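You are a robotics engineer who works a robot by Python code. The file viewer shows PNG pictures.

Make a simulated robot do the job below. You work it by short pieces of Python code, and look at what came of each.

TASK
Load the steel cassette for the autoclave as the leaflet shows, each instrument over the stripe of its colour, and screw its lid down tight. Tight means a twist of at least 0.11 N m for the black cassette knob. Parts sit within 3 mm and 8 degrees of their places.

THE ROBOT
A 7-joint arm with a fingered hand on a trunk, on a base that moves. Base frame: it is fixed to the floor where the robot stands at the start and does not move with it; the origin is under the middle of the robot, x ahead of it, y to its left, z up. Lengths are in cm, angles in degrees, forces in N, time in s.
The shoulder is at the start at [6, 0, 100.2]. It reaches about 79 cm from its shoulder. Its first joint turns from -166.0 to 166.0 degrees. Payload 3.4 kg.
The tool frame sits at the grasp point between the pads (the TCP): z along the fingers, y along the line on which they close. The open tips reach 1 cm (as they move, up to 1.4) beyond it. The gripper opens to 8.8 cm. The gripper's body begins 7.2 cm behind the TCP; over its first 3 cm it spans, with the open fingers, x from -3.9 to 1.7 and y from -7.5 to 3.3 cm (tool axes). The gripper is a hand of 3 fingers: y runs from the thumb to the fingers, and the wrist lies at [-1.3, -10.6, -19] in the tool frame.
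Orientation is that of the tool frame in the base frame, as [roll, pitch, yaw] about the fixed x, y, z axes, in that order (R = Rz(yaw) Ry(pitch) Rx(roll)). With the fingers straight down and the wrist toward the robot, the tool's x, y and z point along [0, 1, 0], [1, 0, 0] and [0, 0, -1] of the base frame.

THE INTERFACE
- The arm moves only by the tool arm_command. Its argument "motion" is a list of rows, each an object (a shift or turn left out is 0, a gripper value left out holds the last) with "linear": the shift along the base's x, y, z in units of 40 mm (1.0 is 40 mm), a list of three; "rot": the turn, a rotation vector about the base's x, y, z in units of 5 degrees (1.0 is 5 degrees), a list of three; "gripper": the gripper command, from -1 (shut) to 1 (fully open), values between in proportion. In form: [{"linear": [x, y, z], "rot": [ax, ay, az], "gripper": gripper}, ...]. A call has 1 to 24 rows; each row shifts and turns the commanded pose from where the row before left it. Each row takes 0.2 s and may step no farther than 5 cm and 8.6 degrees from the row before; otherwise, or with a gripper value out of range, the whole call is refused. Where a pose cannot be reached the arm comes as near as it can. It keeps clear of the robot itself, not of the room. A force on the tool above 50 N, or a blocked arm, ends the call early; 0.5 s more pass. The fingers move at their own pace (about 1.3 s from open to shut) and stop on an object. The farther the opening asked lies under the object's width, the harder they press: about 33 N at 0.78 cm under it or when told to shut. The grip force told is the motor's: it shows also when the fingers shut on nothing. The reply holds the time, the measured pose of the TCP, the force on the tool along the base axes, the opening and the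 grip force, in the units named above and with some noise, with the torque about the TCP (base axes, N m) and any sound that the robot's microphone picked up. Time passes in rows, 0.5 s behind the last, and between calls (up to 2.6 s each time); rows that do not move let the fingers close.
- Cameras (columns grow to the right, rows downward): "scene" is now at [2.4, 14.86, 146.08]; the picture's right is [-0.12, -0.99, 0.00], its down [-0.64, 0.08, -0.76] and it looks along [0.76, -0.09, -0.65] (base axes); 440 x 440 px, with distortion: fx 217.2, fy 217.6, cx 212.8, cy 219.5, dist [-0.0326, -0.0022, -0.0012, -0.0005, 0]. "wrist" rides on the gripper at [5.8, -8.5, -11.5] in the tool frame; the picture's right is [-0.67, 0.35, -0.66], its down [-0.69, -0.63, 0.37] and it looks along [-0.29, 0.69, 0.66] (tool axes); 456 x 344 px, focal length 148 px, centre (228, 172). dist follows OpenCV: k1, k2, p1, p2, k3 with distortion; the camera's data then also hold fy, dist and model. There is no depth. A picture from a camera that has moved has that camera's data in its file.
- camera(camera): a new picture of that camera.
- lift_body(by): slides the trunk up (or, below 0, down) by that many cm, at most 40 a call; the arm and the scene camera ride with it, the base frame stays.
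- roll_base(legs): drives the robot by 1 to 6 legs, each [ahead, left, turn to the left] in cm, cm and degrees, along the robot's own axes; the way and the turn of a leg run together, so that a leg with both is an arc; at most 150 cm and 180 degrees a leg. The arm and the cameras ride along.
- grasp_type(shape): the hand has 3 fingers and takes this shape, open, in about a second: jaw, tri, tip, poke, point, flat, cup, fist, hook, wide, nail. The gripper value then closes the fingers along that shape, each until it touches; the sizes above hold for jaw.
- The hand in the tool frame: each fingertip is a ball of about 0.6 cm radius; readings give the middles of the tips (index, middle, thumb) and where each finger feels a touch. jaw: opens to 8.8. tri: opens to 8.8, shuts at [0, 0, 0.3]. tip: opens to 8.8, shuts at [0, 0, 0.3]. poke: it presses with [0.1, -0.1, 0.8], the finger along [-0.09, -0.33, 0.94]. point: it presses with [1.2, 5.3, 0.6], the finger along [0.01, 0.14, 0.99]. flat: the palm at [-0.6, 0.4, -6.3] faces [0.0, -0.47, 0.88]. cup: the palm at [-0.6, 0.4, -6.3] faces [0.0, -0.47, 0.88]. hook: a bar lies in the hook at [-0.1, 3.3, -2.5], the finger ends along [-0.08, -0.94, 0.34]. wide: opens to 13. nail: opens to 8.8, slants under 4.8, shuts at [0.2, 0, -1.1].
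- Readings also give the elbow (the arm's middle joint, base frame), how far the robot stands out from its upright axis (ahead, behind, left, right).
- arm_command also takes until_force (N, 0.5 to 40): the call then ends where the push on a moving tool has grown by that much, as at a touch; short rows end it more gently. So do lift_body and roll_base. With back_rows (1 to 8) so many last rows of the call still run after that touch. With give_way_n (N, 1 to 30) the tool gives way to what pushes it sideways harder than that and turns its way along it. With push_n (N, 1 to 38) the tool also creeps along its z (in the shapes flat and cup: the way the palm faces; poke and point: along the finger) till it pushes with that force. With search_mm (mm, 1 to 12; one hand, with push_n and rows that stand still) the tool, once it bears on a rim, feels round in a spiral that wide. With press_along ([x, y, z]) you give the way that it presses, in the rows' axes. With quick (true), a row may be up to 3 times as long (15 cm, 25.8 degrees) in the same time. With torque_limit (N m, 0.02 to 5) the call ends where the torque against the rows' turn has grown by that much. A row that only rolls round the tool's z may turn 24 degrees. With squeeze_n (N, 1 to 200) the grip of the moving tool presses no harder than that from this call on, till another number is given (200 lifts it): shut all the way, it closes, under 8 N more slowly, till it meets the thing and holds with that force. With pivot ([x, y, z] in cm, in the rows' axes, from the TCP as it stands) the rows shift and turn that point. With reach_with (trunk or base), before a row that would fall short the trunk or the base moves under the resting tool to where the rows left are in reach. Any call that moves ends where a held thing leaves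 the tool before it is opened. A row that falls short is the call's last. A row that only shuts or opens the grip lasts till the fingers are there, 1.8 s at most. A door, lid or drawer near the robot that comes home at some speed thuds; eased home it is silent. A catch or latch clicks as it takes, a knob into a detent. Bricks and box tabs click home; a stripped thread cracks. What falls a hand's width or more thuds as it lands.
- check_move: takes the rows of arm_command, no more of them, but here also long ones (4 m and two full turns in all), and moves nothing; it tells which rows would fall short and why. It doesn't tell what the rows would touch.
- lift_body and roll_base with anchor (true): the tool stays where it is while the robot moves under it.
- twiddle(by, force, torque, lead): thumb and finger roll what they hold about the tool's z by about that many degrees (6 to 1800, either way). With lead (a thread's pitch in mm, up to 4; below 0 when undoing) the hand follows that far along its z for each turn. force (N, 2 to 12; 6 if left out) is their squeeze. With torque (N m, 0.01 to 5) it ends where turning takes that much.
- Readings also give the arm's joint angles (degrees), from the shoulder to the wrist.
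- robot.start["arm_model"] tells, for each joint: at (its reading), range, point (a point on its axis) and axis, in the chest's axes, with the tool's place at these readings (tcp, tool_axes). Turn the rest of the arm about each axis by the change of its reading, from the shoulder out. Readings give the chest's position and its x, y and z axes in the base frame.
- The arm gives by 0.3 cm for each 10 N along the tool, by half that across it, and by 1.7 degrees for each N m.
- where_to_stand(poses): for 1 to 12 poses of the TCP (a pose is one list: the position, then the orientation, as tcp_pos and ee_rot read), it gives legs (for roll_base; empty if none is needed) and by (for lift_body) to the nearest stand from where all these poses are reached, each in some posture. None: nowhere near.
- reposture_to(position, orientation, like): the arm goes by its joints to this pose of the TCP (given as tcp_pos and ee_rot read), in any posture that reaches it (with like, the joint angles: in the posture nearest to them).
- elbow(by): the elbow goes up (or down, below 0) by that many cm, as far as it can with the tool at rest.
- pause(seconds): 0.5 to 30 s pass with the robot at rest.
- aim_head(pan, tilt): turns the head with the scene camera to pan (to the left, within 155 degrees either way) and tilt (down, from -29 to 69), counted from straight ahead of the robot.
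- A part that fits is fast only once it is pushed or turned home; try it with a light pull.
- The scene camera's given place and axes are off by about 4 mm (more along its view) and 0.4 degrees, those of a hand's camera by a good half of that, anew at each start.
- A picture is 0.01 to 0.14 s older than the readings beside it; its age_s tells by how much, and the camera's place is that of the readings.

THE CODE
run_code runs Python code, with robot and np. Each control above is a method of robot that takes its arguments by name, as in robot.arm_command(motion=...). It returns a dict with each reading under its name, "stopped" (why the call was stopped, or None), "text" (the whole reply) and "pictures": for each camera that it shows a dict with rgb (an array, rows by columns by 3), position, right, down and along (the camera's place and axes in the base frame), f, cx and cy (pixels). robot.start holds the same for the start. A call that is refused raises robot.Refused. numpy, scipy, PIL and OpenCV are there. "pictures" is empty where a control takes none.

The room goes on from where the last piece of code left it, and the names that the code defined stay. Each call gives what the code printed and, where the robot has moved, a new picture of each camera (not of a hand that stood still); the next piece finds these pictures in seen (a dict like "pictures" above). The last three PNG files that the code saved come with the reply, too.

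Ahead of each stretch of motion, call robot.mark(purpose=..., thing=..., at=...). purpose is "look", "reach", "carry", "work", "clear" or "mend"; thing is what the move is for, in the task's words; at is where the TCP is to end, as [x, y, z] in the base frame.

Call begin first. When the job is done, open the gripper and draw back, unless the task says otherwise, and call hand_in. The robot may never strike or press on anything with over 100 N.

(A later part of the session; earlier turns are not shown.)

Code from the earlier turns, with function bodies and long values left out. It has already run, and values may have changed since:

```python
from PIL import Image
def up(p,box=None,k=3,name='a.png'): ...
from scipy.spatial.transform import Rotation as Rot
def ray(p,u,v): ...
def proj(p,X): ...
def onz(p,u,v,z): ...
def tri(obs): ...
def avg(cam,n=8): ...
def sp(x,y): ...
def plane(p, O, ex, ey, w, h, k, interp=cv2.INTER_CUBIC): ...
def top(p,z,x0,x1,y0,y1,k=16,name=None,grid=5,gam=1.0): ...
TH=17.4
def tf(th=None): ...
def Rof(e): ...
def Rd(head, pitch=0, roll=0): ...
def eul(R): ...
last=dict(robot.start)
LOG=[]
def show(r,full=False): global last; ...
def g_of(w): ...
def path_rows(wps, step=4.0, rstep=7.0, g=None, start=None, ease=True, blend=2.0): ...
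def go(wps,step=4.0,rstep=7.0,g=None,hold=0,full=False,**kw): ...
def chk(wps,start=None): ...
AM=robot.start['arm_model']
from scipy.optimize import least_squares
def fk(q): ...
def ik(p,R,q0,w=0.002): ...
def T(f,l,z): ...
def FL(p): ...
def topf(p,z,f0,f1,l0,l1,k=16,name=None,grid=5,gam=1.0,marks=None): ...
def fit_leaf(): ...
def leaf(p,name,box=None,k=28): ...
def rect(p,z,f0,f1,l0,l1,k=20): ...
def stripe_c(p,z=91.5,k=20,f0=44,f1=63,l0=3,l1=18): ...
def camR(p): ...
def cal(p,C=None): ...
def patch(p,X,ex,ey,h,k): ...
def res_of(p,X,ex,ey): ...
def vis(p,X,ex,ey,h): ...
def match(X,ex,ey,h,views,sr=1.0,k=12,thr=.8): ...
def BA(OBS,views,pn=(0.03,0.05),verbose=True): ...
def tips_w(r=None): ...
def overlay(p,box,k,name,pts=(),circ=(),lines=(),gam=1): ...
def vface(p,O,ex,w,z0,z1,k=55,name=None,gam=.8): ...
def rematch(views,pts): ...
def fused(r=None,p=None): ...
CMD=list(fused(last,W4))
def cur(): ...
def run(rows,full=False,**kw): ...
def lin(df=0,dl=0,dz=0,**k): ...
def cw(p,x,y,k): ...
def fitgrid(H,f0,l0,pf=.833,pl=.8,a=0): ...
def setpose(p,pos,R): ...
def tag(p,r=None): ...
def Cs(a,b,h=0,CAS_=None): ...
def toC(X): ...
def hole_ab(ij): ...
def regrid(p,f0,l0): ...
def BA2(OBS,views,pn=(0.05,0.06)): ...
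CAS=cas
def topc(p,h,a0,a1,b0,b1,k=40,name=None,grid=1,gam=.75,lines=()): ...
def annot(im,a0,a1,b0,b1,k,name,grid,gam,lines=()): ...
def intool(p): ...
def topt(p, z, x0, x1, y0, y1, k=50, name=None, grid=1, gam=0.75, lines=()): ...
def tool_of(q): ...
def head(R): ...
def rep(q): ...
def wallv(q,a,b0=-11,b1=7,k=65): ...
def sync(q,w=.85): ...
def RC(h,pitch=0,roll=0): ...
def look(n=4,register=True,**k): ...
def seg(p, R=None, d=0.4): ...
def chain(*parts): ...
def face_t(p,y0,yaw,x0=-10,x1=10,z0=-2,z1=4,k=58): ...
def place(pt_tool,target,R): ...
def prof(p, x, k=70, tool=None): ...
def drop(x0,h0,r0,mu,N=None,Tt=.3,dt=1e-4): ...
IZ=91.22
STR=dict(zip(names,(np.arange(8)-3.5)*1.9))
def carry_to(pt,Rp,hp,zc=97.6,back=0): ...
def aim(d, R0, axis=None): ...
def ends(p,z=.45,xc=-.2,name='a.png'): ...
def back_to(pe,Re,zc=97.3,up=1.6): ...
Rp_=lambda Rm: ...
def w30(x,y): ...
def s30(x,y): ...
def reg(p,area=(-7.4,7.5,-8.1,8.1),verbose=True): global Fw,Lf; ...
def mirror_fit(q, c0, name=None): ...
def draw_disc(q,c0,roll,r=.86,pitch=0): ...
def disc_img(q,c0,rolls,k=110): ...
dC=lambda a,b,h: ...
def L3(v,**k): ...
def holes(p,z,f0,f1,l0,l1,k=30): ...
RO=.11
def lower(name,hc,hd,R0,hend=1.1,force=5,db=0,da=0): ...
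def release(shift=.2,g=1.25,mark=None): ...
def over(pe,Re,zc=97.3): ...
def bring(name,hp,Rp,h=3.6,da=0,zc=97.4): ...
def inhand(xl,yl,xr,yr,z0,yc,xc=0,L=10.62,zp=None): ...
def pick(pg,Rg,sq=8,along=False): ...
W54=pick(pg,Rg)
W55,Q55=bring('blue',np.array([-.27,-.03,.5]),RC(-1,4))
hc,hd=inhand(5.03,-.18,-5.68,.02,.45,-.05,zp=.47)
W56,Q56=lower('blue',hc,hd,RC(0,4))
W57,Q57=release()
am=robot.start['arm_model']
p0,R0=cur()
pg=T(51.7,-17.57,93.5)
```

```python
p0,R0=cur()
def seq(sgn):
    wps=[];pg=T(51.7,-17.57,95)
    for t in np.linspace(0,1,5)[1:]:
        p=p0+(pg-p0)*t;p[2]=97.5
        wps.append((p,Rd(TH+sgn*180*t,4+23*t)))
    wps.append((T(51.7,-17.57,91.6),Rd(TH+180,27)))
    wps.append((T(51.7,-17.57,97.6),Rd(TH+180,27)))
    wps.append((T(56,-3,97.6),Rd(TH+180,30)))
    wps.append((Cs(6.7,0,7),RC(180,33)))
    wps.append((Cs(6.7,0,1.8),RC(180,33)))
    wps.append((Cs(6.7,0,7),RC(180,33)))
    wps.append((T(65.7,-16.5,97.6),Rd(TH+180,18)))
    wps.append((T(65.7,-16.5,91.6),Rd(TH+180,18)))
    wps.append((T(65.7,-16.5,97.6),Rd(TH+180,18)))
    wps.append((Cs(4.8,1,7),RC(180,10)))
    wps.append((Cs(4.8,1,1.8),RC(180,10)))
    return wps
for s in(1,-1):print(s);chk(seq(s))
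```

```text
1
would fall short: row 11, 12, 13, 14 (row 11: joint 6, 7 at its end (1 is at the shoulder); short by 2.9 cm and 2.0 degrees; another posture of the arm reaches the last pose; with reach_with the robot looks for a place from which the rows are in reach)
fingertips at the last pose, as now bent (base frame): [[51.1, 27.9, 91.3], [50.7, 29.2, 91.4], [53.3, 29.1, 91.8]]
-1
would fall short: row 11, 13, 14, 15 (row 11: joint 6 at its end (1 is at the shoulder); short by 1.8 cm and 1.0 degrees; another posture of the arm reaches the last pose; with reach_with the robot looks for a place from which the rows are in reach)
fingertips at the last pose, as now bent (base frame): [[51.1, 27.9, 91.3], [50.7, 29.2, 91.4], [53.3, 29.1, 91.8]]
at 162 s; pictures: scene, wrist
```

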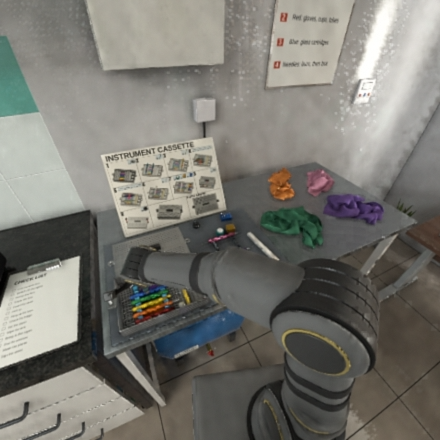

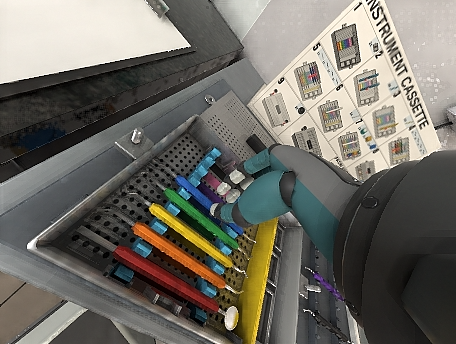

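```python
RNG=np.array(AM['range'])
def ikm(p,R,dz=0,q0=None,dxy=(0,0),w=1):
    ch=np.array(last['chest position'])+[dxy[0],dxy[1],dz];Rm=R.as_matrix()
    mid=RNG.mean(1);half=(RNG[:,1]-RNG[:,0])/2
    def f(q):
        a,b,_=fk(q)
        marg=half-np.abs(q-mid)
        return np.concatenate([(a+ch-p)*5,np.degrees(Rot.from_matrix(b@Rm.T).as_rotvec())*3,w*np.exp(-np.clip(marg,-20,200)/8),(q-q0)*.002])
    s=least_squares(f,q0);q=s.x;a,b,pts=fk(q)
    return q,(half-np.abs(q-mid)).min(),np.linalg.norm(a+ch-p),pts[3]+ch
for dz in(0,11):
  for sg in(1,-1):
    print('dz',dz,'sgn',sg);q=np.array(last['joint angles'],float)
    for i,(p,R) in enumerate(seq(sg)):
        q,m,e,el=ikm(p,R,dz,q)
        if i in(3,4,8,11,14):print(i+1,q.round(0),round(m,1),round(e,2),el.round(0))
```

```text
dz 0 sgn 1
4 [  61.   49.   97.  100.  -44.   98. -156.] 15.9 0.0 [ 30. -18. 117.]
5 [  60.   57.   94.  107.  -52.   93. -152.] 20.3 0.0 [ 31. -20. 114.]
9 [  -4.   48.   63.   77.  -39.   83. -131.] 32.1 0.0 [ 38.   1. 116.]
12 [  11.   67.   67.   41.  -55.  113. -171.] 1.3 0.02 [ 42.  -5. 109.]
15 [ -32.   53.   19.   47.   -2.  106. -150.] 9.2 0.0 [ 36.  10. 113.]
dz 0 sgn -1
4 [-66.  19. -73. 100.  15.  84. 153.] 18.8 0.0 [ 24.   5. 124.]
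5 [-67.  30. -76. 107.  26.  76. 145.] 27.0 0.0 [ 26.   8. 122.]
9 [ -86.   77. -100.   77.   79.  106.  170.] 2.2 0.01 [ 23.  22. 106.]
12 [-25.  59. -42.  40.  29. 106. 161.] 8.7 0.0 [ 40.   5. 111.]
15 [-33.  52.  16.  47.  -0. 106. 209.] -37.3 0.0 [ 36.  10. 113.]
dz 11 sgn 1
4 [  59.   63.   90.  110.  -59.   89. -149.] 23.3 0.0 [ 32. -21. 123.]
5 [  57.   69.   83.  113.  -67.   84. -146.] 25.7 0.0 [ 34. -22. 120.]
9 [   0.   68.   71.   84.  -61.   78. -121.] 37.4 0.0 [ 42.   0. 120.]
12 [  17.   81.   76.   51.  -69.  104. -165.] 7.3 0.0 [ 43.  -7. 114.]
15 [ -22.   64.   39.   56.  -21.   92. -144.] 22.6 0.0 [ 40.   8. 120.]
dz 11 sgn -1
4 [-50.  24. -52. 110.  17.  65. 153.] 19.4 0.0 [ 28.   5. 134.]
5 [-50.  35. -53. 113.  29.  58. 144.] 27.5 0.0 [ 31.   8. 131.]
9 [-88.  89. -93.  83.  88.  97. 168.] 4.1 0.0 [ 22.  23. 112.]
12 [-33.  73. -59.  51.  48.  96. 154.] 18.3 0.0 [ 40.   9. 117.]
15 [-71.  84. -83.  56.  80. 114. 178.] -6.0 0.07 [ 29.  20. 113.]
at 162 s; pictures: none, as the robot has not moved
```

```python
for dz in(0,6,11):
  for tl in(18,22,26):
    q=np.array([11,67,67,41,-55,113,-171.])
    out=[]
    for z in(91.6,96.5):
        q,m,e,el=ikm(T(65.5,-16.5,z),Rd(TH+180,tl),dz,q);out.append((round(m,1),round(e,2)))
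    print(dz,tl,q.round(0),out)
S=avg('scene',6)
topf(cal(S),91.2,42,82,-34,-6,26,'a.png',grid=2)
topf(cal(W54),91.2,44,72,-28,-8,34,'b.png',grid=2)
```

```text
0 18 [   5.   63.   60.   30.  -50.  119. -176.] [(np.float64(1.9), np.float64(0.02)), (np.float64(-3.8), np.float64(0.13))]
0 22 [  13.   61.   68.   42.  -52.  113. -171.] [(np.float64(6.0), np.float64(0.0)), (np.float64(1.4), np.float64(0.02))]
0 26 [  19.   60.   75.   52.  -55.  108. -166.] [(np.float64(9.4), np.float64(0.0)), (np.float64(5.6), np.float64(0.0))]
6 18 [  13.   67.   68.   44.  -56.  111. -169.] [(np.float64(6.0), np.float64(0.0)), (np.float64(2.8), np.float64(0.01))]
6 22 [  19.   67.   74.   53.  -58.  106. -165.] [(np.float64(9.5), np.float64(0.0)), (np.float64(6.8), np.float64(0.0))]
6 26 [  24.   67.   79.   61.  -61.  103. -162.] [(np.float64(12.5), np.float64(0.0)), (np.float64(10.2), np.float64(0.0))]
11 18 [  16.   73.   73.   50.  -62.  107. -166.] [(np.float64(7.7), np.float64(0.0)), (np.float64(6.0), np.float64(0.0))]
11 22 [  22.   73.   77.   58.  -65.  103. -162.] [(np.float64(11.1), np.float64(0.0)), (np.float64(9.6), np.float64(0.0))]
11 26 [  26.   74.   81.   66.  -68.   99. -159.] [(np.float64(13.9), np.float64(0.0)), (np.float64(12.6), np.float64(0.0))]
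at 162 s; pictures: a.png, b.png
```

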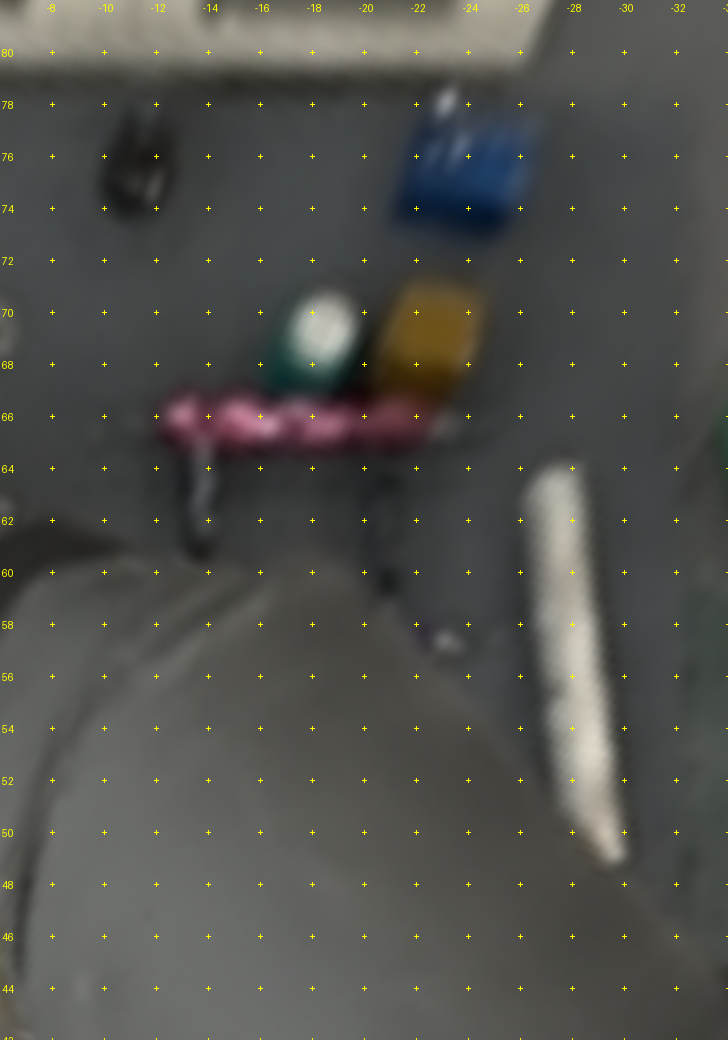

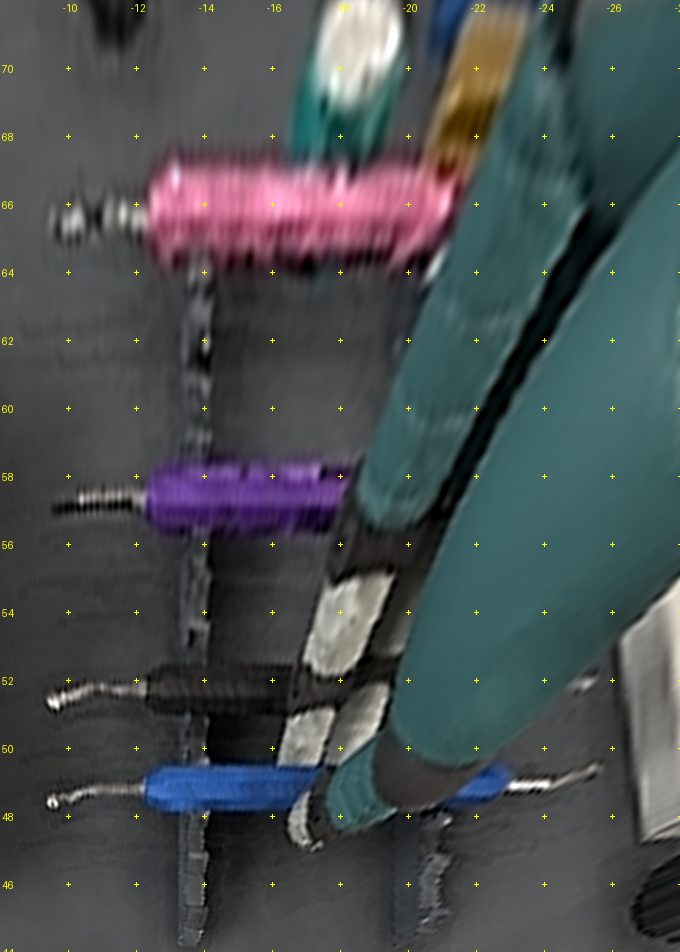

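```python
for r in LOG[-48:]:
    if 'tcp_pos' in r:
        p=np.array(r['tcp_pos']);print(r['t'],FL(p).round(2),toC(p).round(2),r['ee_rot'],r['width'],r['gripper_force'],r['wrist_force'],(r['stopped'] or '')[:30],r.get('touch',''))
```

```text
58.2 [53.01  2.04 94.21] [-0.28 -8.72  4.15] [179.7, 5.0, -161.1] 0.02 14.7 [1.8, 0.6, -0.2] stopped in row 8: the force on [[0.54, -0.04, 0.31], [-1.12, -0.08, 0.27], [-0.06, -0.47, 0.21]]
61.6 [52.84  1.91 92.58] [-0.45 -8.86  2.52] [179.7, 9.5, -160.2] 0.11 13.8 [0.6, 0.8, 0.1] stopped in row 14: the force o [[0.47, 0.06, 0.34], [-0.79, 0.04, 0.39], [-0.18, -0.49, 0.23]]
62.9 [52.79  1.91 92.54] [-0.5  -8.86  2.48] [179.6, 9.5, -160.2] 1.81 0.0 [-0.7, 0.7, 0.6]  
66.4 [ 60.06 -15.72  94.62] [  6.91 -26.43   4.56] [-172.1, -0.2, 108.6] 1.86 0.0 [-0.2, 0.5, -0.1]  
68.8 [ 60.25 -15.58  91.99] [  7.1  -26.29   1.93] [-172.5, 0.3, 108.1] 0.66 4.8 [-1.3, -0.6, 12.7]  [[0.48, 0.25, 0.34], [-0.87, 2.19, -0.16], [-0.01, -0.68, 0.47]]
69.9 [ 60.16 -15.51  92.95] [  7.01 -26.22   2.89] [-172.1, 0.0, 108.1] 1.39 0.0 [-0.8, 0.8, -0.7]  
71.4 [ 62.74 -17.43  93.32] [  9.61 -28.12   3.26] [171.9, 0.3, 108.4] 1.41 0.0 [0.3, 0.1, -0.8]  
72.7 [ 62.61 -17.35  91.58] [  9.47 -28.04   1.52] [171.9, 0.2, 108.4] 1.41 0.0 [-0.1, -0.4, 0.3]  
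74.0 [ 62.59 -17.34  91.56] [  9.45 -28.03   1.5 ] [172.0, 0.3, 108.4] 0.4 11.8 [-0.3, -0.7, -0.3]  [[0.62, 0.42, 0.46], [-0.88, 0.51, 0.25], [0.08, -0.49, 0.22]]
77.4 [52.45 10.98 93.81] [-0.9   0.21  3.75] [172.0, 0.1, 107.8] 0.41 12.1 [0.3, 0.3, -0.4]  [[0.6, 0.34, 0.32], [-0.85, 0.47, 0.34], [0.01, -0.52, 0.18]]
80.4 [52.41 11.11 91.87] [-0.95  0.33  1.81] [171.9, 3.9, 103.6] 0.4 12.0 [-0.6, 1.1, 2.6] stopped in row 11: the force o [[0.53, 0.37, 0.24], [-0.93, 0.5, 0.35], [-0.01, -0.56, 0.25]]
82.6 [52.34 11.21 93.44] [-1.02  0.44  3.38] [171.9, 3.9, 103.6] 1.45 0.1 [0.1, 0.7, 0.2]  
85.3 [ 61.36 -15.6   93.35] [  8.21 -26.3    3.29] [-150.1, 0.1, 107.0] 1.45 0.1 [-0.1, 0.7, -0.4]  
87.1 [ 59.96 -15.7   91.36] [  6.81 -26.41   1.3 ] [-149.8, -0.1, 107.1] 1.44 0.0 [1.8, 0.6, 1.8]  [[0.53, 1.42, 0.98], None, None]
88.5 [ 59.96 -15.65  91.32] [  6.82 -26.36   1.26] [-149.7, -0.1, 107.1] 0.18 12.7 [0.2, -0.5, -0.7]  [[0.49, 0.3, -0.06], [-0.92, 0.27, 0.07], [0.03, -0.47, -0.09]]
89.8 [ 59.55 -14.7   94.91] [  6.39 -25.41   4.85] [-149.9, -0.1, 107.1] 0.13 12.1 [-0.5, 0.3, 0.1] stopped in row 5: the held thi 
92.1 [ 59.6  -12.33  92.58] [  6.43 -23.04   2.52] [-176.1, 0.1, 107.4] 0.13 12.4 [0.5, -0.8, -0.4]  
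94.1 [ 59.72 -11.43  90.78] [  6.54 -22.15   0.72] [179.8, -0.2, 107.3] 0.13 12.3 [-0.2, 0.3, 0.4]  
95.5 [ 60.19 -11.51  92.69] [  7.01 -22.22   2.63] [179.8, -0.2, 107.3] 1.31 0.0 [0.6, -0.2, -0.1]  
97.3 [ 61.43 -17.23  93.36] [  8.29 -27.93   3.3 ] [-153.0, 0.1, 106.8] 1.34 0.0 [0.0, -1.0, 0.2]  
99.1 [ 60.22 -17.2   91.59] [  7.09 -27.9    1.53] [-153.0, 0.0, 106.8] 1.34 0.0 [0.2, -1.0, -0.3]  
100.2 [ 60.24 -17.18  91.59] [  7.1  -27.89   1.53] [-153.0, 0.0, 106.8] 0.45 7.9 [-0.5, -0.3, -0.9]  [[0.46, 0.43, 0.3], [-0.97, 0.41, 0.31], [0.08, -0.55, 0.3]]
101.1 [ 60.25 -17.16  93.06] [  7.12 -27.87   3.  ] [-153.1, 0.0, 106.8] 0.52 8.2 [-0.1, 0.4, -0.6]  [[0.46, 0.4, 0.31], [-0.89, 0.4, 0.14], [0.02, -0.59, 0.28]]
104.3 [47.78 12.91 94.67] [-5.59  2.11  4.61] [-146.2, 0.0, 106.0] 0.36 8.2 [0.7, 0.2, -0.8]  [[0.65, 0.24, 0.31], [-1.0, 0.52, 0.32], [-0.03, -0.48, 0.25]]
107.3 [47.05 12.73 92.26] [-6.32  1.92  2.2 ] [-147.2, 2.6, 104.5] 0.36 7.8 [0.2, -1.3, 1.4] stopped in row 12: the force o [[0.63, 0.44, 0.36], [-1.04, 0.39, 0.26], [-0.03, -0.57, 0.31]]
111.8 [47.19 12.74 91.84] [-6.18  1.93  1.78] [-147.3, 1.6, 101.4] 0.52 8.3 [-0.3, -0.4, 2.9] stopped in row 9: the force on [[0.54, 0.17, 0.31], [-0.98, 0.33, 0.2], [-0.05, -0.78, 0.35]]
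114.2 [48.46 12.58 94.29] [-4.91  1.78  4.23] [-147.3, 1.6, 101.3] 1.4 0.1 [0.0, -0.1, -0.3]  
117.3 [ 46.11 -17.38  98.32] [ -7.02 -28.2    8.26] [171.8, -0.1, 107.5] 1.14 0.0 [-0.3, -0.1, 0.4]  
118.4 [ 45.98 -17.29  93.44] [ -7.15 -28.11   3.38] [171.9, -0.1, 107.5] 1.14 0.1 [0.4, -0.4, 0.5]  
120.5 [ 46.13 -17.26  91.41] [ -7.01 -28.08   1.35] [171.9, -0.1, 107.5] 1.14 0.0 [0.5, 0.2, -0.5]  
121.5 [ 46.13 -17.25  91.39] [ -7.   -28.07   1.33] [171.9, -0.1, 107.5] 0.57 7.9 [-0.1, 0.2, 0.0]  [[0.56, 0.46, 0.23], [-0.91, 0.52, 0.31], [-0.06, -0.43, 0.28]]
124.2 [ 45.98 -17.25  91.74] [ -7.16 -28.07   1.68] [171.9, -0.1, 107.5] 0.51 8.6 [0.1, -0.4, -0.1]  [[0.4, 0.51, 0.37], [-0.89, 0.51, 0.22], [-0.08, -0.38, 0.32]]
127.8 [48.42 11.1  94.04] [-4.93  0.29  3.98] [-176.3, -0.1, 106.0] 0.52 8.0 [0.1, -0.2, -0.7]  [[0.57, 0.49, 0.39], [-0.9, 0.46, 0.28], [0.03, -0.42, 0.43]]
130.5 [48.74 11.14 92.02] [-4.62  0.34  1.96] [-176.2, -1.4, 106.0] 0.52 7.9 [0.1, -0.3, 3.6]  [[0.6, 0.51, 0.38], [-0.87, 0.51, 0.35], [-0.07, -0.39, 0.32]]
131.9 [48.93 11.1  93.89] [-4.43  0.3   3.83] [-176.1, -1.2, 106.1] 1.03 0.0 [-0.4, 1.4, -0.2]  
134.6 [ 54.3  -17.41  93.47] [  1.16 -28.17   3.41] [172.1, -0.1, 106.9] 1.07 0.1 [0.2, 0.2, -0.6]  
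136.1 [ 54.53 -17.5   91.69] [  1.4  -28.25   1.63] [172.1, 0.0, 106.9] 1.07 0.2 [0.4, 0.1, 0.3]  
137.3 [ 54.52 -17.42  91.9 ] [  1.38 -28.17   1.84] [172.1, -0.1, 106.9] 0.25 8.1 [0.6, -0.3, 1.3]  [[0.53, 0.39, 0.46], [-0.94, 0.51, 0.49], [0.03, -0.47, 0.38]]
140.7 [50.47 11.02 94.27] [-2.89  0.24  4.21] [173.1, 0.2, 105.6] 0.25 8.1 [0.2, -0.2, -0.7]  [[0.45, 0.38, 0.49], [-0.95, 0.47, 0.41], [-0.05, -0.37, 0.44]]
143.3 [50.36 10.96 92.43] [-3.    0.17  2.37] [172.7, -0.6, 103.1] 0.35 8.0 [0.2, -0.4, 3.8]  [[0.57, 0.36, 0.54], [-0.99, 0.52, 0.33], [0.03, -0.42, 0.41]]
145.9 [50.39 11.07 93.35] [-2.97  0.28  3.29] [172.8, -0.5, 102.9] 0.81 0.0 [0.2, -0.8, 0.3]  
147.0 [50.37 11.08 98.27] [-2.99  0.29  8.21] [172.8, -0.5, 103.0] 0.82 0.0 [-0.2, -1.1, 0.3]  
149.6 [ 48.94 -17.46  93.61] [ -4.2  -28.26   3.55] [172.4, -0.1, 107.1] 1.16 0.1 [-0.4, 0.6, 0.5]  
151.2 [ 48.79 -17.28  91.74] [ -4.35 -28.08   1.68] [172.4, 0.0, 107.1] 1.16 0.0 [0.5, 0.5, -0.2]  
152.3 [ 48.82 -17.27  91.73] [ -4.31 -28.07   1.67] [172.4, 0.0, 107.1] 0.49 8.5 [0.3, -0.7, 0.0]  [[0.49, 0.41, 0.25], [-0.93, 0.51, 0.29], [0.01, -0.55, 0.29]]
156.0 [54.55 11.38 94.04] [1.19 0.62 3.98] [-176.2, -0.1, 106.1] 0.48 7.9 [-0.2, 0.1, -0.1]  [[0.45, 0.43, 0.35], [-0.9, 0.33, 0.21], [-0.01, -0.51, 0.28]]
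159.4 [54.5  11.17 91.91] [1.14 0.42 1.85] [-176.2, -0.9, 106.7] 0.5 8.0 [0.9, 0.5, 2.2] stopped in row 12: the force o [[0.37, 0.43, 0.34], [-0.9, 0.36, 0.35], [0.05, -0.67, 0.32]]
162.3 [54.51 11.06 94.07] [1.15 0.31 4.01] [-176.0, -1.0, 106.6] 1.07 0.0 [-0.2, 0.2, 1.0]
at 162 s; pictures: none, as the robot has not moved
```

```python
Rg=Rd(TH+180,27);hp=np.array([-1.8,-.03,.45]);Pk=T(51.7,-17.57,IZ)
pg=place(hp,Pk,Rg);pe=pg-Rg.apply([0,0,2.1]);print(FL(pg),FL(pe))
p0,R0=cur();f0,l0,z0=FL(p0);f2,l2,z2=FL(pe)
wps=[]
for t,s,z in((.02,.0,95.6),(.12,.08,97.2),(.3,.28,97.6),(.55,.55,97.6),(.8,.82,97.4),(.95,.97,95.8),(1,1,z2)):
    wps.append((T(f0+(f2-f0)*s,l0+(l2-l0)*s,z),Rd(head(R0)+(TH+180-head(R0))*t,4+23*min(1,t*1.3),0 if t>.1 else 1)))
rows=path_rows(wps,step=3.2,rstep=8.2,g=g_of(1.35));print(len(rows))
print(robot.check_move(motion=rows[:24])['text'])
robot.mark(purpose='reach',thing='black instrument',at=list(pg.round(1)))
r=run(rows);print(last['elbow'])
W58=look();topf(cal(W58),IZ,47,60,-28,-8,50,'a.png',grid=1,gam=.6);up(W58,None,2.2,'c.png')
```

```text
[ 51.46897408 -19.37        91.60733322] [ 50.51559403 -19.37        93.47844692]
24
every row is in reach
fingertips at the last pose, as now bent (base frame): [[53.3, -4.0, 92.6], [52.8, -2.7, 92.7], [55.2, -2.9, 93.8]]
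t 168.1 stop None p [54.1, -3.25, 93.59] r [-152.8, -0.2, -72.7] F [0.1, 0.5, -0.8] T [0.0, -0.03, -0.01] w 1.24 gf 0.1 
   tips [[0.57, 1.22, 0.42], [-0.89, 1.29, 0.37], [0.03, -1.38, 0.33]] q [64.0, 28.5, 79.8, 106.3, -28.8, 80.6, -172.5] {"joints allow a turn about the tool's z of": [160.0, -40.0]}
   FL [ 50.66 -19.29  93.56] err [0.15 0.08 0.08] [-0.26 -0.2  -0.09]
[26.44, -12.93, 122.56]
at 168 s; pictures: scene, wrist, a.png, c.png
```

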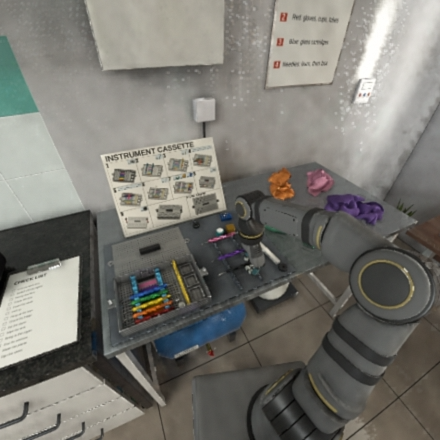

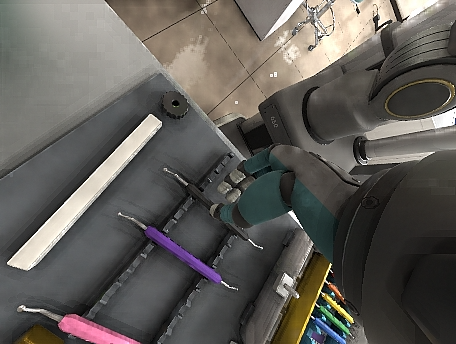

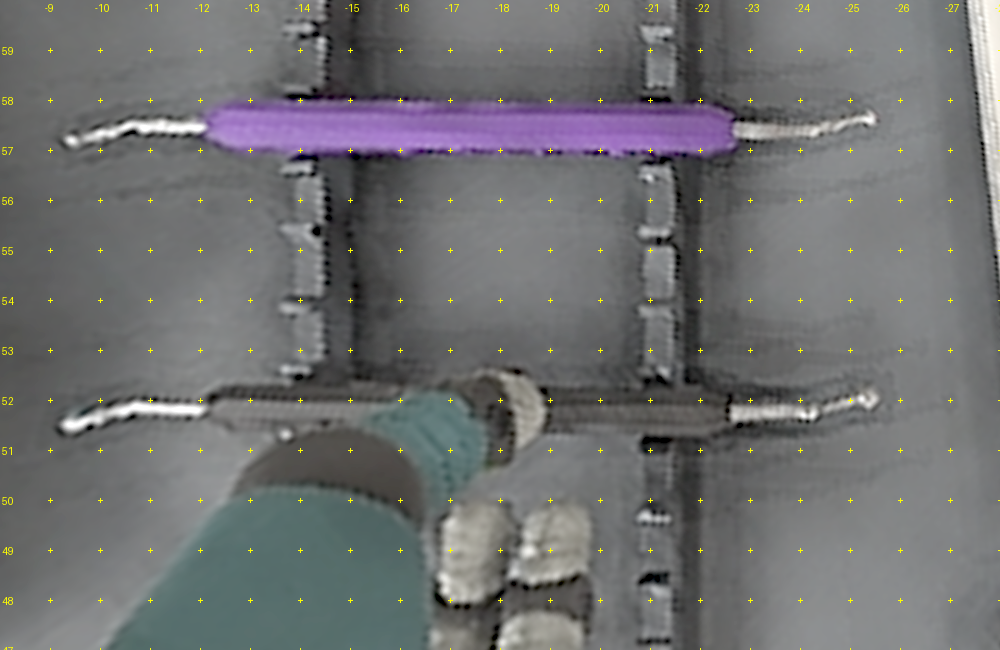

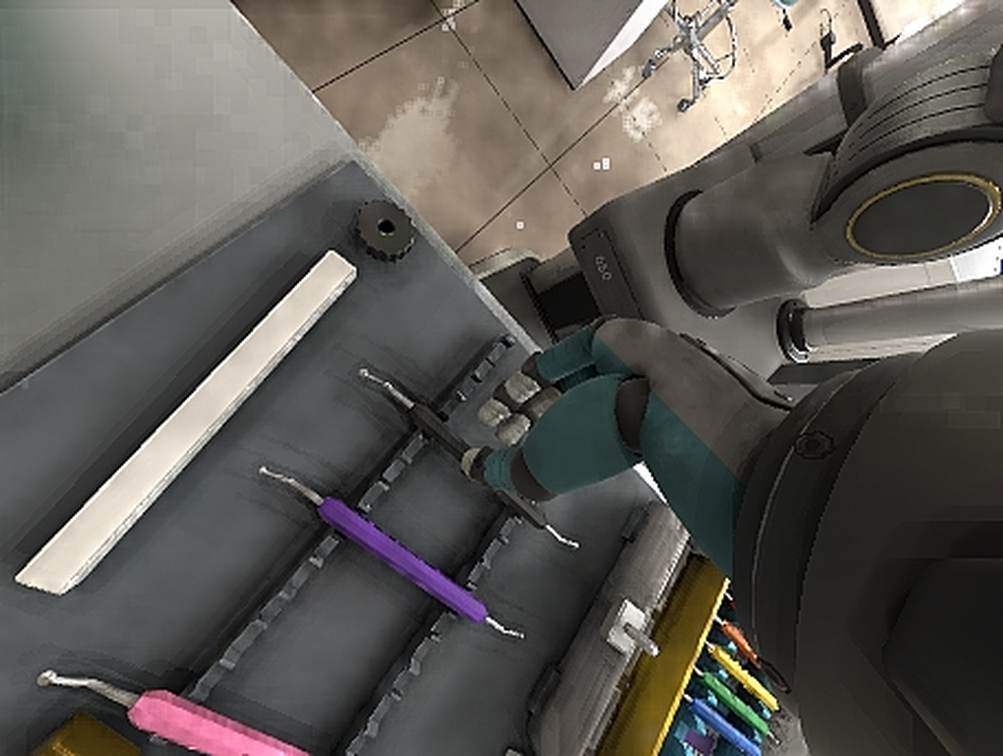

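```python
print(FL(W58['tcp'][0]),FL(CMD[0]))
CMD[0]=CMD[0]+.6*(W58['tcp'][0]-CMD[0])
Pk=T(51.8,-17.4,IZ);hp=np.array([-1.8,-.03,.45]);pg=place(hp,Pk,Rg)
W59=pick(pg,Rg,sq=8,along=True)
if W59 is not None:
    ends(W59,xc=-1.8);up(W59,(130,110,330,290),5,'c.png')
```

```text
[ 50.5837775  -19.08747934  93.58469185] [ 50.5524774  -19.34886528  93.49933915]
t 169.6 stop None p [54.93, -2.9, 91.56] r [-152.9, -0.2, -72.7] F [0.4, -0.5, 1.2] T [0.01, 0.0, -0.02] w 1.24 gf 0.1 
   tips [[0.57, 1.22, 0.42], [-0.89, 1.29, 0.37], [0.03, -1.38, 0.33]] q [61.1, 37.4, 80.9, 105.9, -36.9, 81.5, -166.2] {"joints allow a turn about the tool's z of": [170.0, -30.0]}
   FL [ 51.59 -19.18  91.57] err [ 0.02  0.02 -0.04] [-0.21 -0.14 -0.08]
depth err [-0.1   0.1   0.02]
t 170.6 stop None p [54.93, -2.91, 91.56] r [-152.8, -0.2, -72.7] F [0.4, -0.1, 0.4] T [0.02, -0.01, -0.03] w 0.42 gf 8.0 
   tips [[0.52, 0.81, 0.36], [-1.09, 0.87, 0.3], [0.0, -0.92, 0.29]] q [61.1, 37.3, 80.9, 106.0, -36.9, 81.5, -166.2] {'mean force': [-0.24, 0.17, 0.36], 'touch': [[0.5, 0.45, 0.29], [-1.07, 0.48, 0.23], [-0.03, -0.52, 0.33]], "joints allow a turn about the tool's z of": [170.0, -30.0]}
   FL [ 51.57 -19.18  91.57] err [-0.    0.02 -0.03] [-0.26 -0.16 -0.05]
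tcp [ 51.48 -19.1   91.53] aim [ 51.57 -19.2   91.61]
at 171 s; pictures: scene, wrist, a.png, c.png
```

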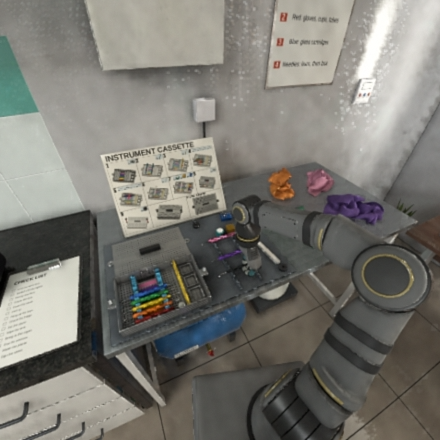

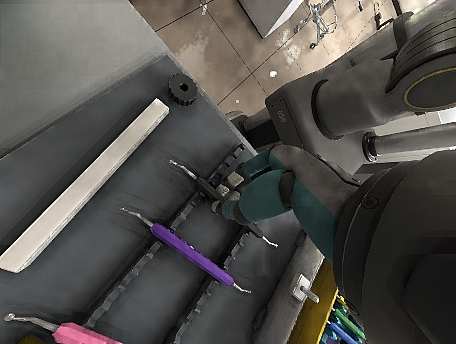

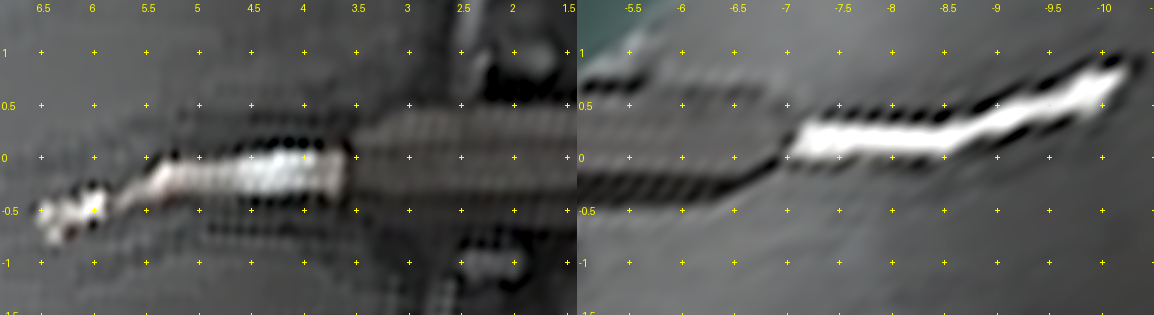

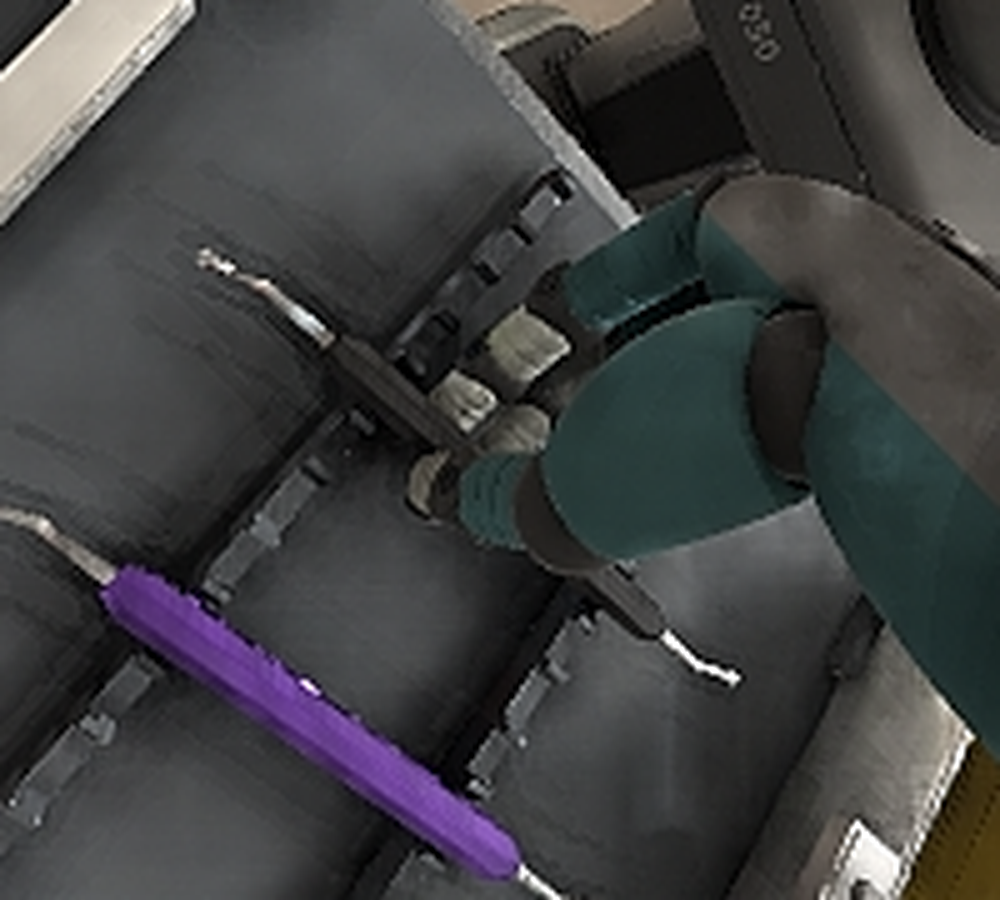

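```python
W60,Q60=bring('black',np.array([-1.73,-.0,.42]),RC(180-1,35),h=4.1,da=-.8)
if W60 is not None:
    ends(W60,xc=-1.8);topc(Q60,3.45,0,11,-10,10,50,'b.png',lines=[[(8,-9),(8,9)],[(8.25,-9),(8.25,9)]]);up(W60,None,2.2,'c.png')
```

```text
every row is in reach 13
t 174.0 stop None p [53.36, 26.13, 94.48] r [-145.0, -0.3, -74.2] F [-0.5, -0.7, 0.3] T [-0.03, -0.02, -0.03] w 0.46 gf 8.1 
   tips [[0.52, 0.81, 0.36], [-0.9, 0.87, 0.27], [0.0, -0.92, 0.29]] q [3.4, 43.3, 69.0, 82.7, -39.0, 82.7, -129.9] {'touch': [[0.36, 0.36, 0.28], [-0.79, 0.51, 0.17], [0.01, -0.46, 0.3]], "joints allow a turn about the tool's z of": [360.0, -70.0]}
   FL [58.86  8.9  94.48] err [-0.17 -0.09 -0.02] [-0.26 -0.   -0.14]
[36.47, -0.98, 118.5]
reg n 60 shift C [-0.05 -0.03  0.02] rot [0.03 0.02 0.06] res 0.05
tool in C [ 5.42 -1.67  4.34] head -180.98 tilt [32.82 -0.91] | cmd [ 5.65 -1.75  4.44] -181.0
at 174 s; pictures: scene, wrist, a.png, b.png, c.png
```

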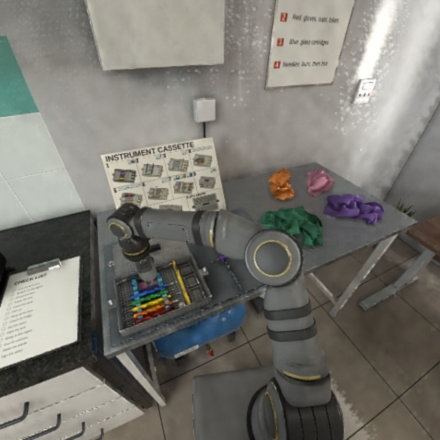

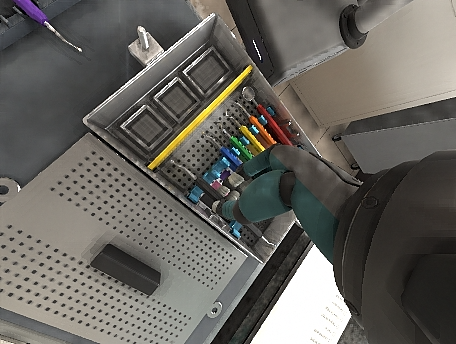

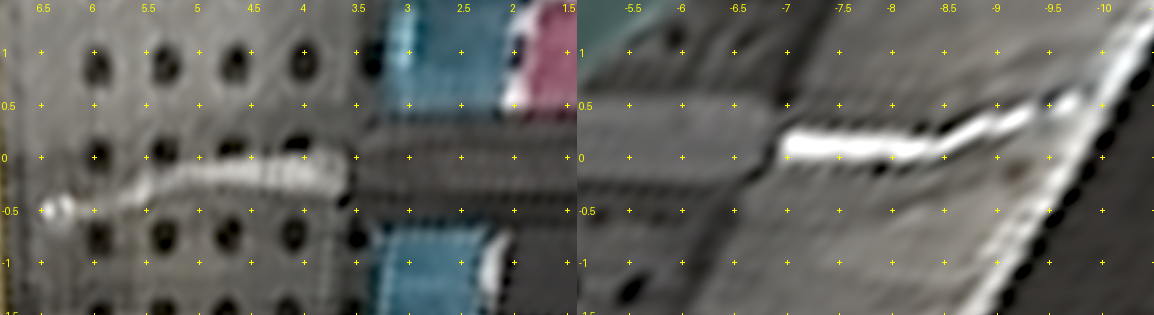

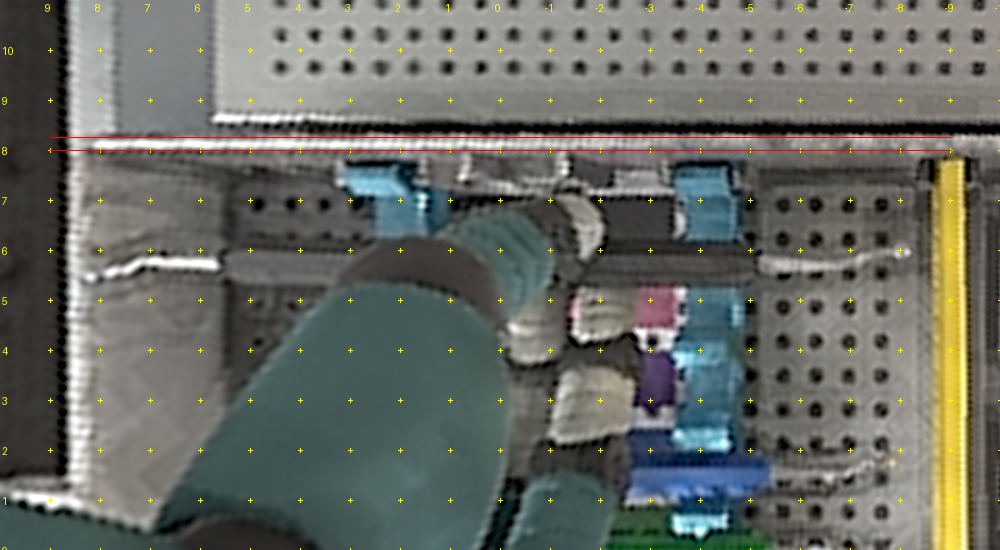

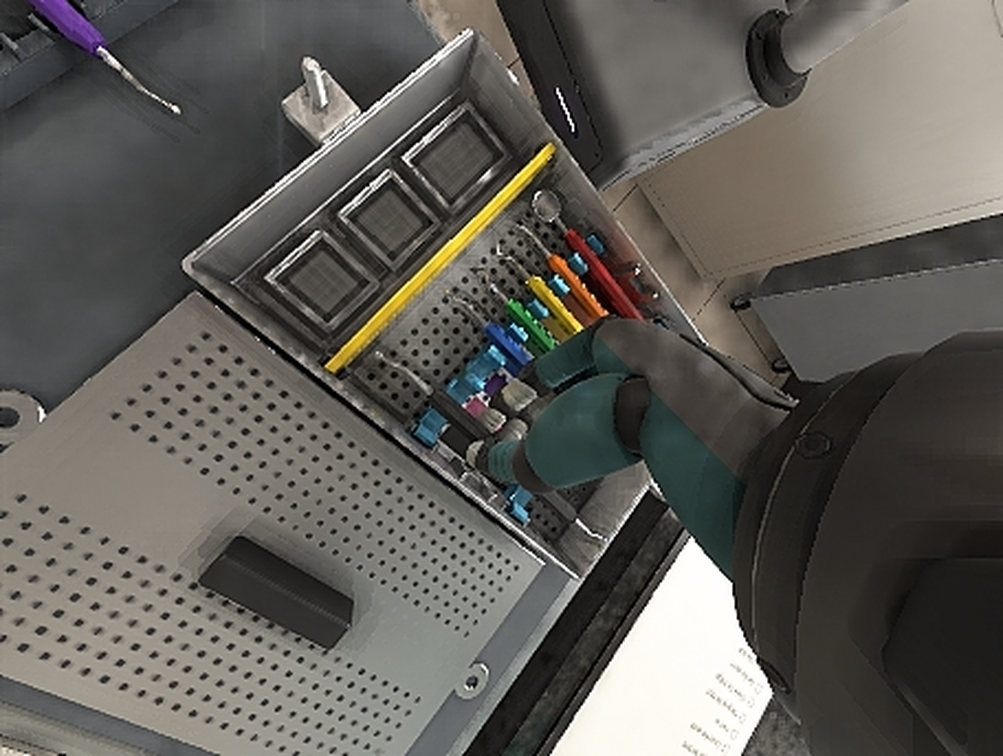

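```python
hc,hd=inhand(3.57,-.18,-6.95,.13,.45,-.02,zp=.42,L=10.55)
a=topc(Q60,2.0,0,9,-6,0,100,None,lines=[[(STR[n]+RO,-6),(STR[n]+RO,0)] for n in('black','pink','purple','blue')])
b=topc(Q60,3.3,0,9,-6,2,100,None,lines=[[(8,-6),(8,2)]])
Image.fromarray(np.hstack([np.array(a),np.array(b)])).save('a.png')
print(toC(Q60['position']))
```

```text
centre [-1.72  0.01  0.5 ] yaw -1.6 dip of +x end 0.1
[ 5.94929811 -7.75776392 18.76488664]
at 174 s; pictures: a.png
```

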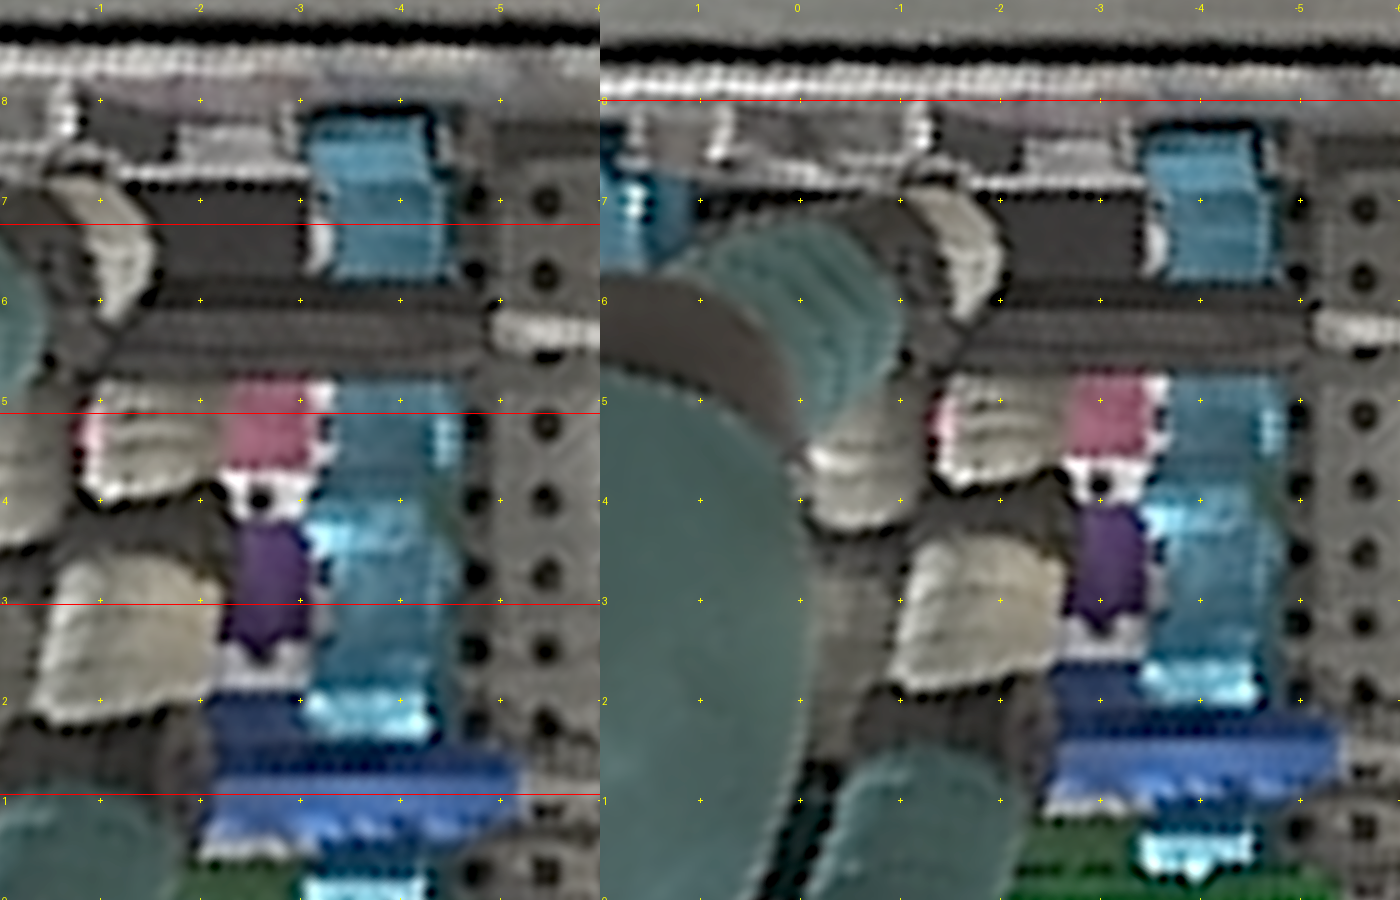

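```python
sync(Q60,.7)
Rp=aim(hd,RC(180,32));print(head(Rp)-CAS[3])
hc=np.array([-1.72,0,.45])
r=run(chain((place(hc,Cs(6.3,-.05,3.2),Rp),Rp,.35),(place(hc,Cs(6.53,-.05,2.6),Rp),None,.25),(place(hc,Cs(6.56,-.05,1.1),Rp),None,.16)),until_force=4)
W61=look();Q61=reg(W61);P_,R_=rep(Q61);print([toC(P_+R_.apply(hc+hd*s)).round(2) for s in(3.6,0,-3.6)])
topc(Q61,1.5,0,10,-10,10,55,'b.png',lines=[[(6.65,-9),(6.65,9)]]);ends(W61,xc=-1.8);up(W61,(130,110,330,290),5,'c.png')
```

```text
-181.8869745988703
t 177.6 stop stopped in row 15: the force on the tool changed by as much as was asked; the commanded pose now lies on the row's line, as far along as the tool got p [54.4, 26.26, 92.18] r [-148.0, 0.9, -74.1] F [-1.1, 0.7, 0.2] T [-0.01, 0.01, 0.01] w 0.53 gf 8.3 
   tips [[0.45, 0.61, 0.27], [-0.92, 0.8, 0.33], [0.09, -0.93, 0.17]] q [1.5, 47.7, 66.7, 79.6, -39.2, 82.9, -131.6] {'touch': [[0.38, 0.44, 0.32], [-0.96, 0.42, 0.2], [0.1, -0.71, 0.23]], "joints allow a turn about the tool's z of": [360.0, -70.0], 'stopped in row 15': "the force on the tool changed by as much as was asked; the commanded pose now lies on the row's line, as far along as the tool got"}
   FL [59.81  8.79 92.18] err [ 0.19 -0.15  0.66] [ 0.18 -0.07  0.31]
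reg n 62 shift C [-0.14  0.08 -0.09] rot [ 0.04 -0.04  0.12] res 0.05
tool in C [ 6.3  -1.71  1.98] head -181.67 tilt [30.4   0.08] | cmd [ 6.47 -1.92  2.12] -181.89
[array([ 6.59, -3.59,  1.62]), array([6.57, 0.01, 1.62]), array([6.55, 3.61, 1.63])]
at 178 s; pictures: scene, wrist, b.png, a.png, c.png
```

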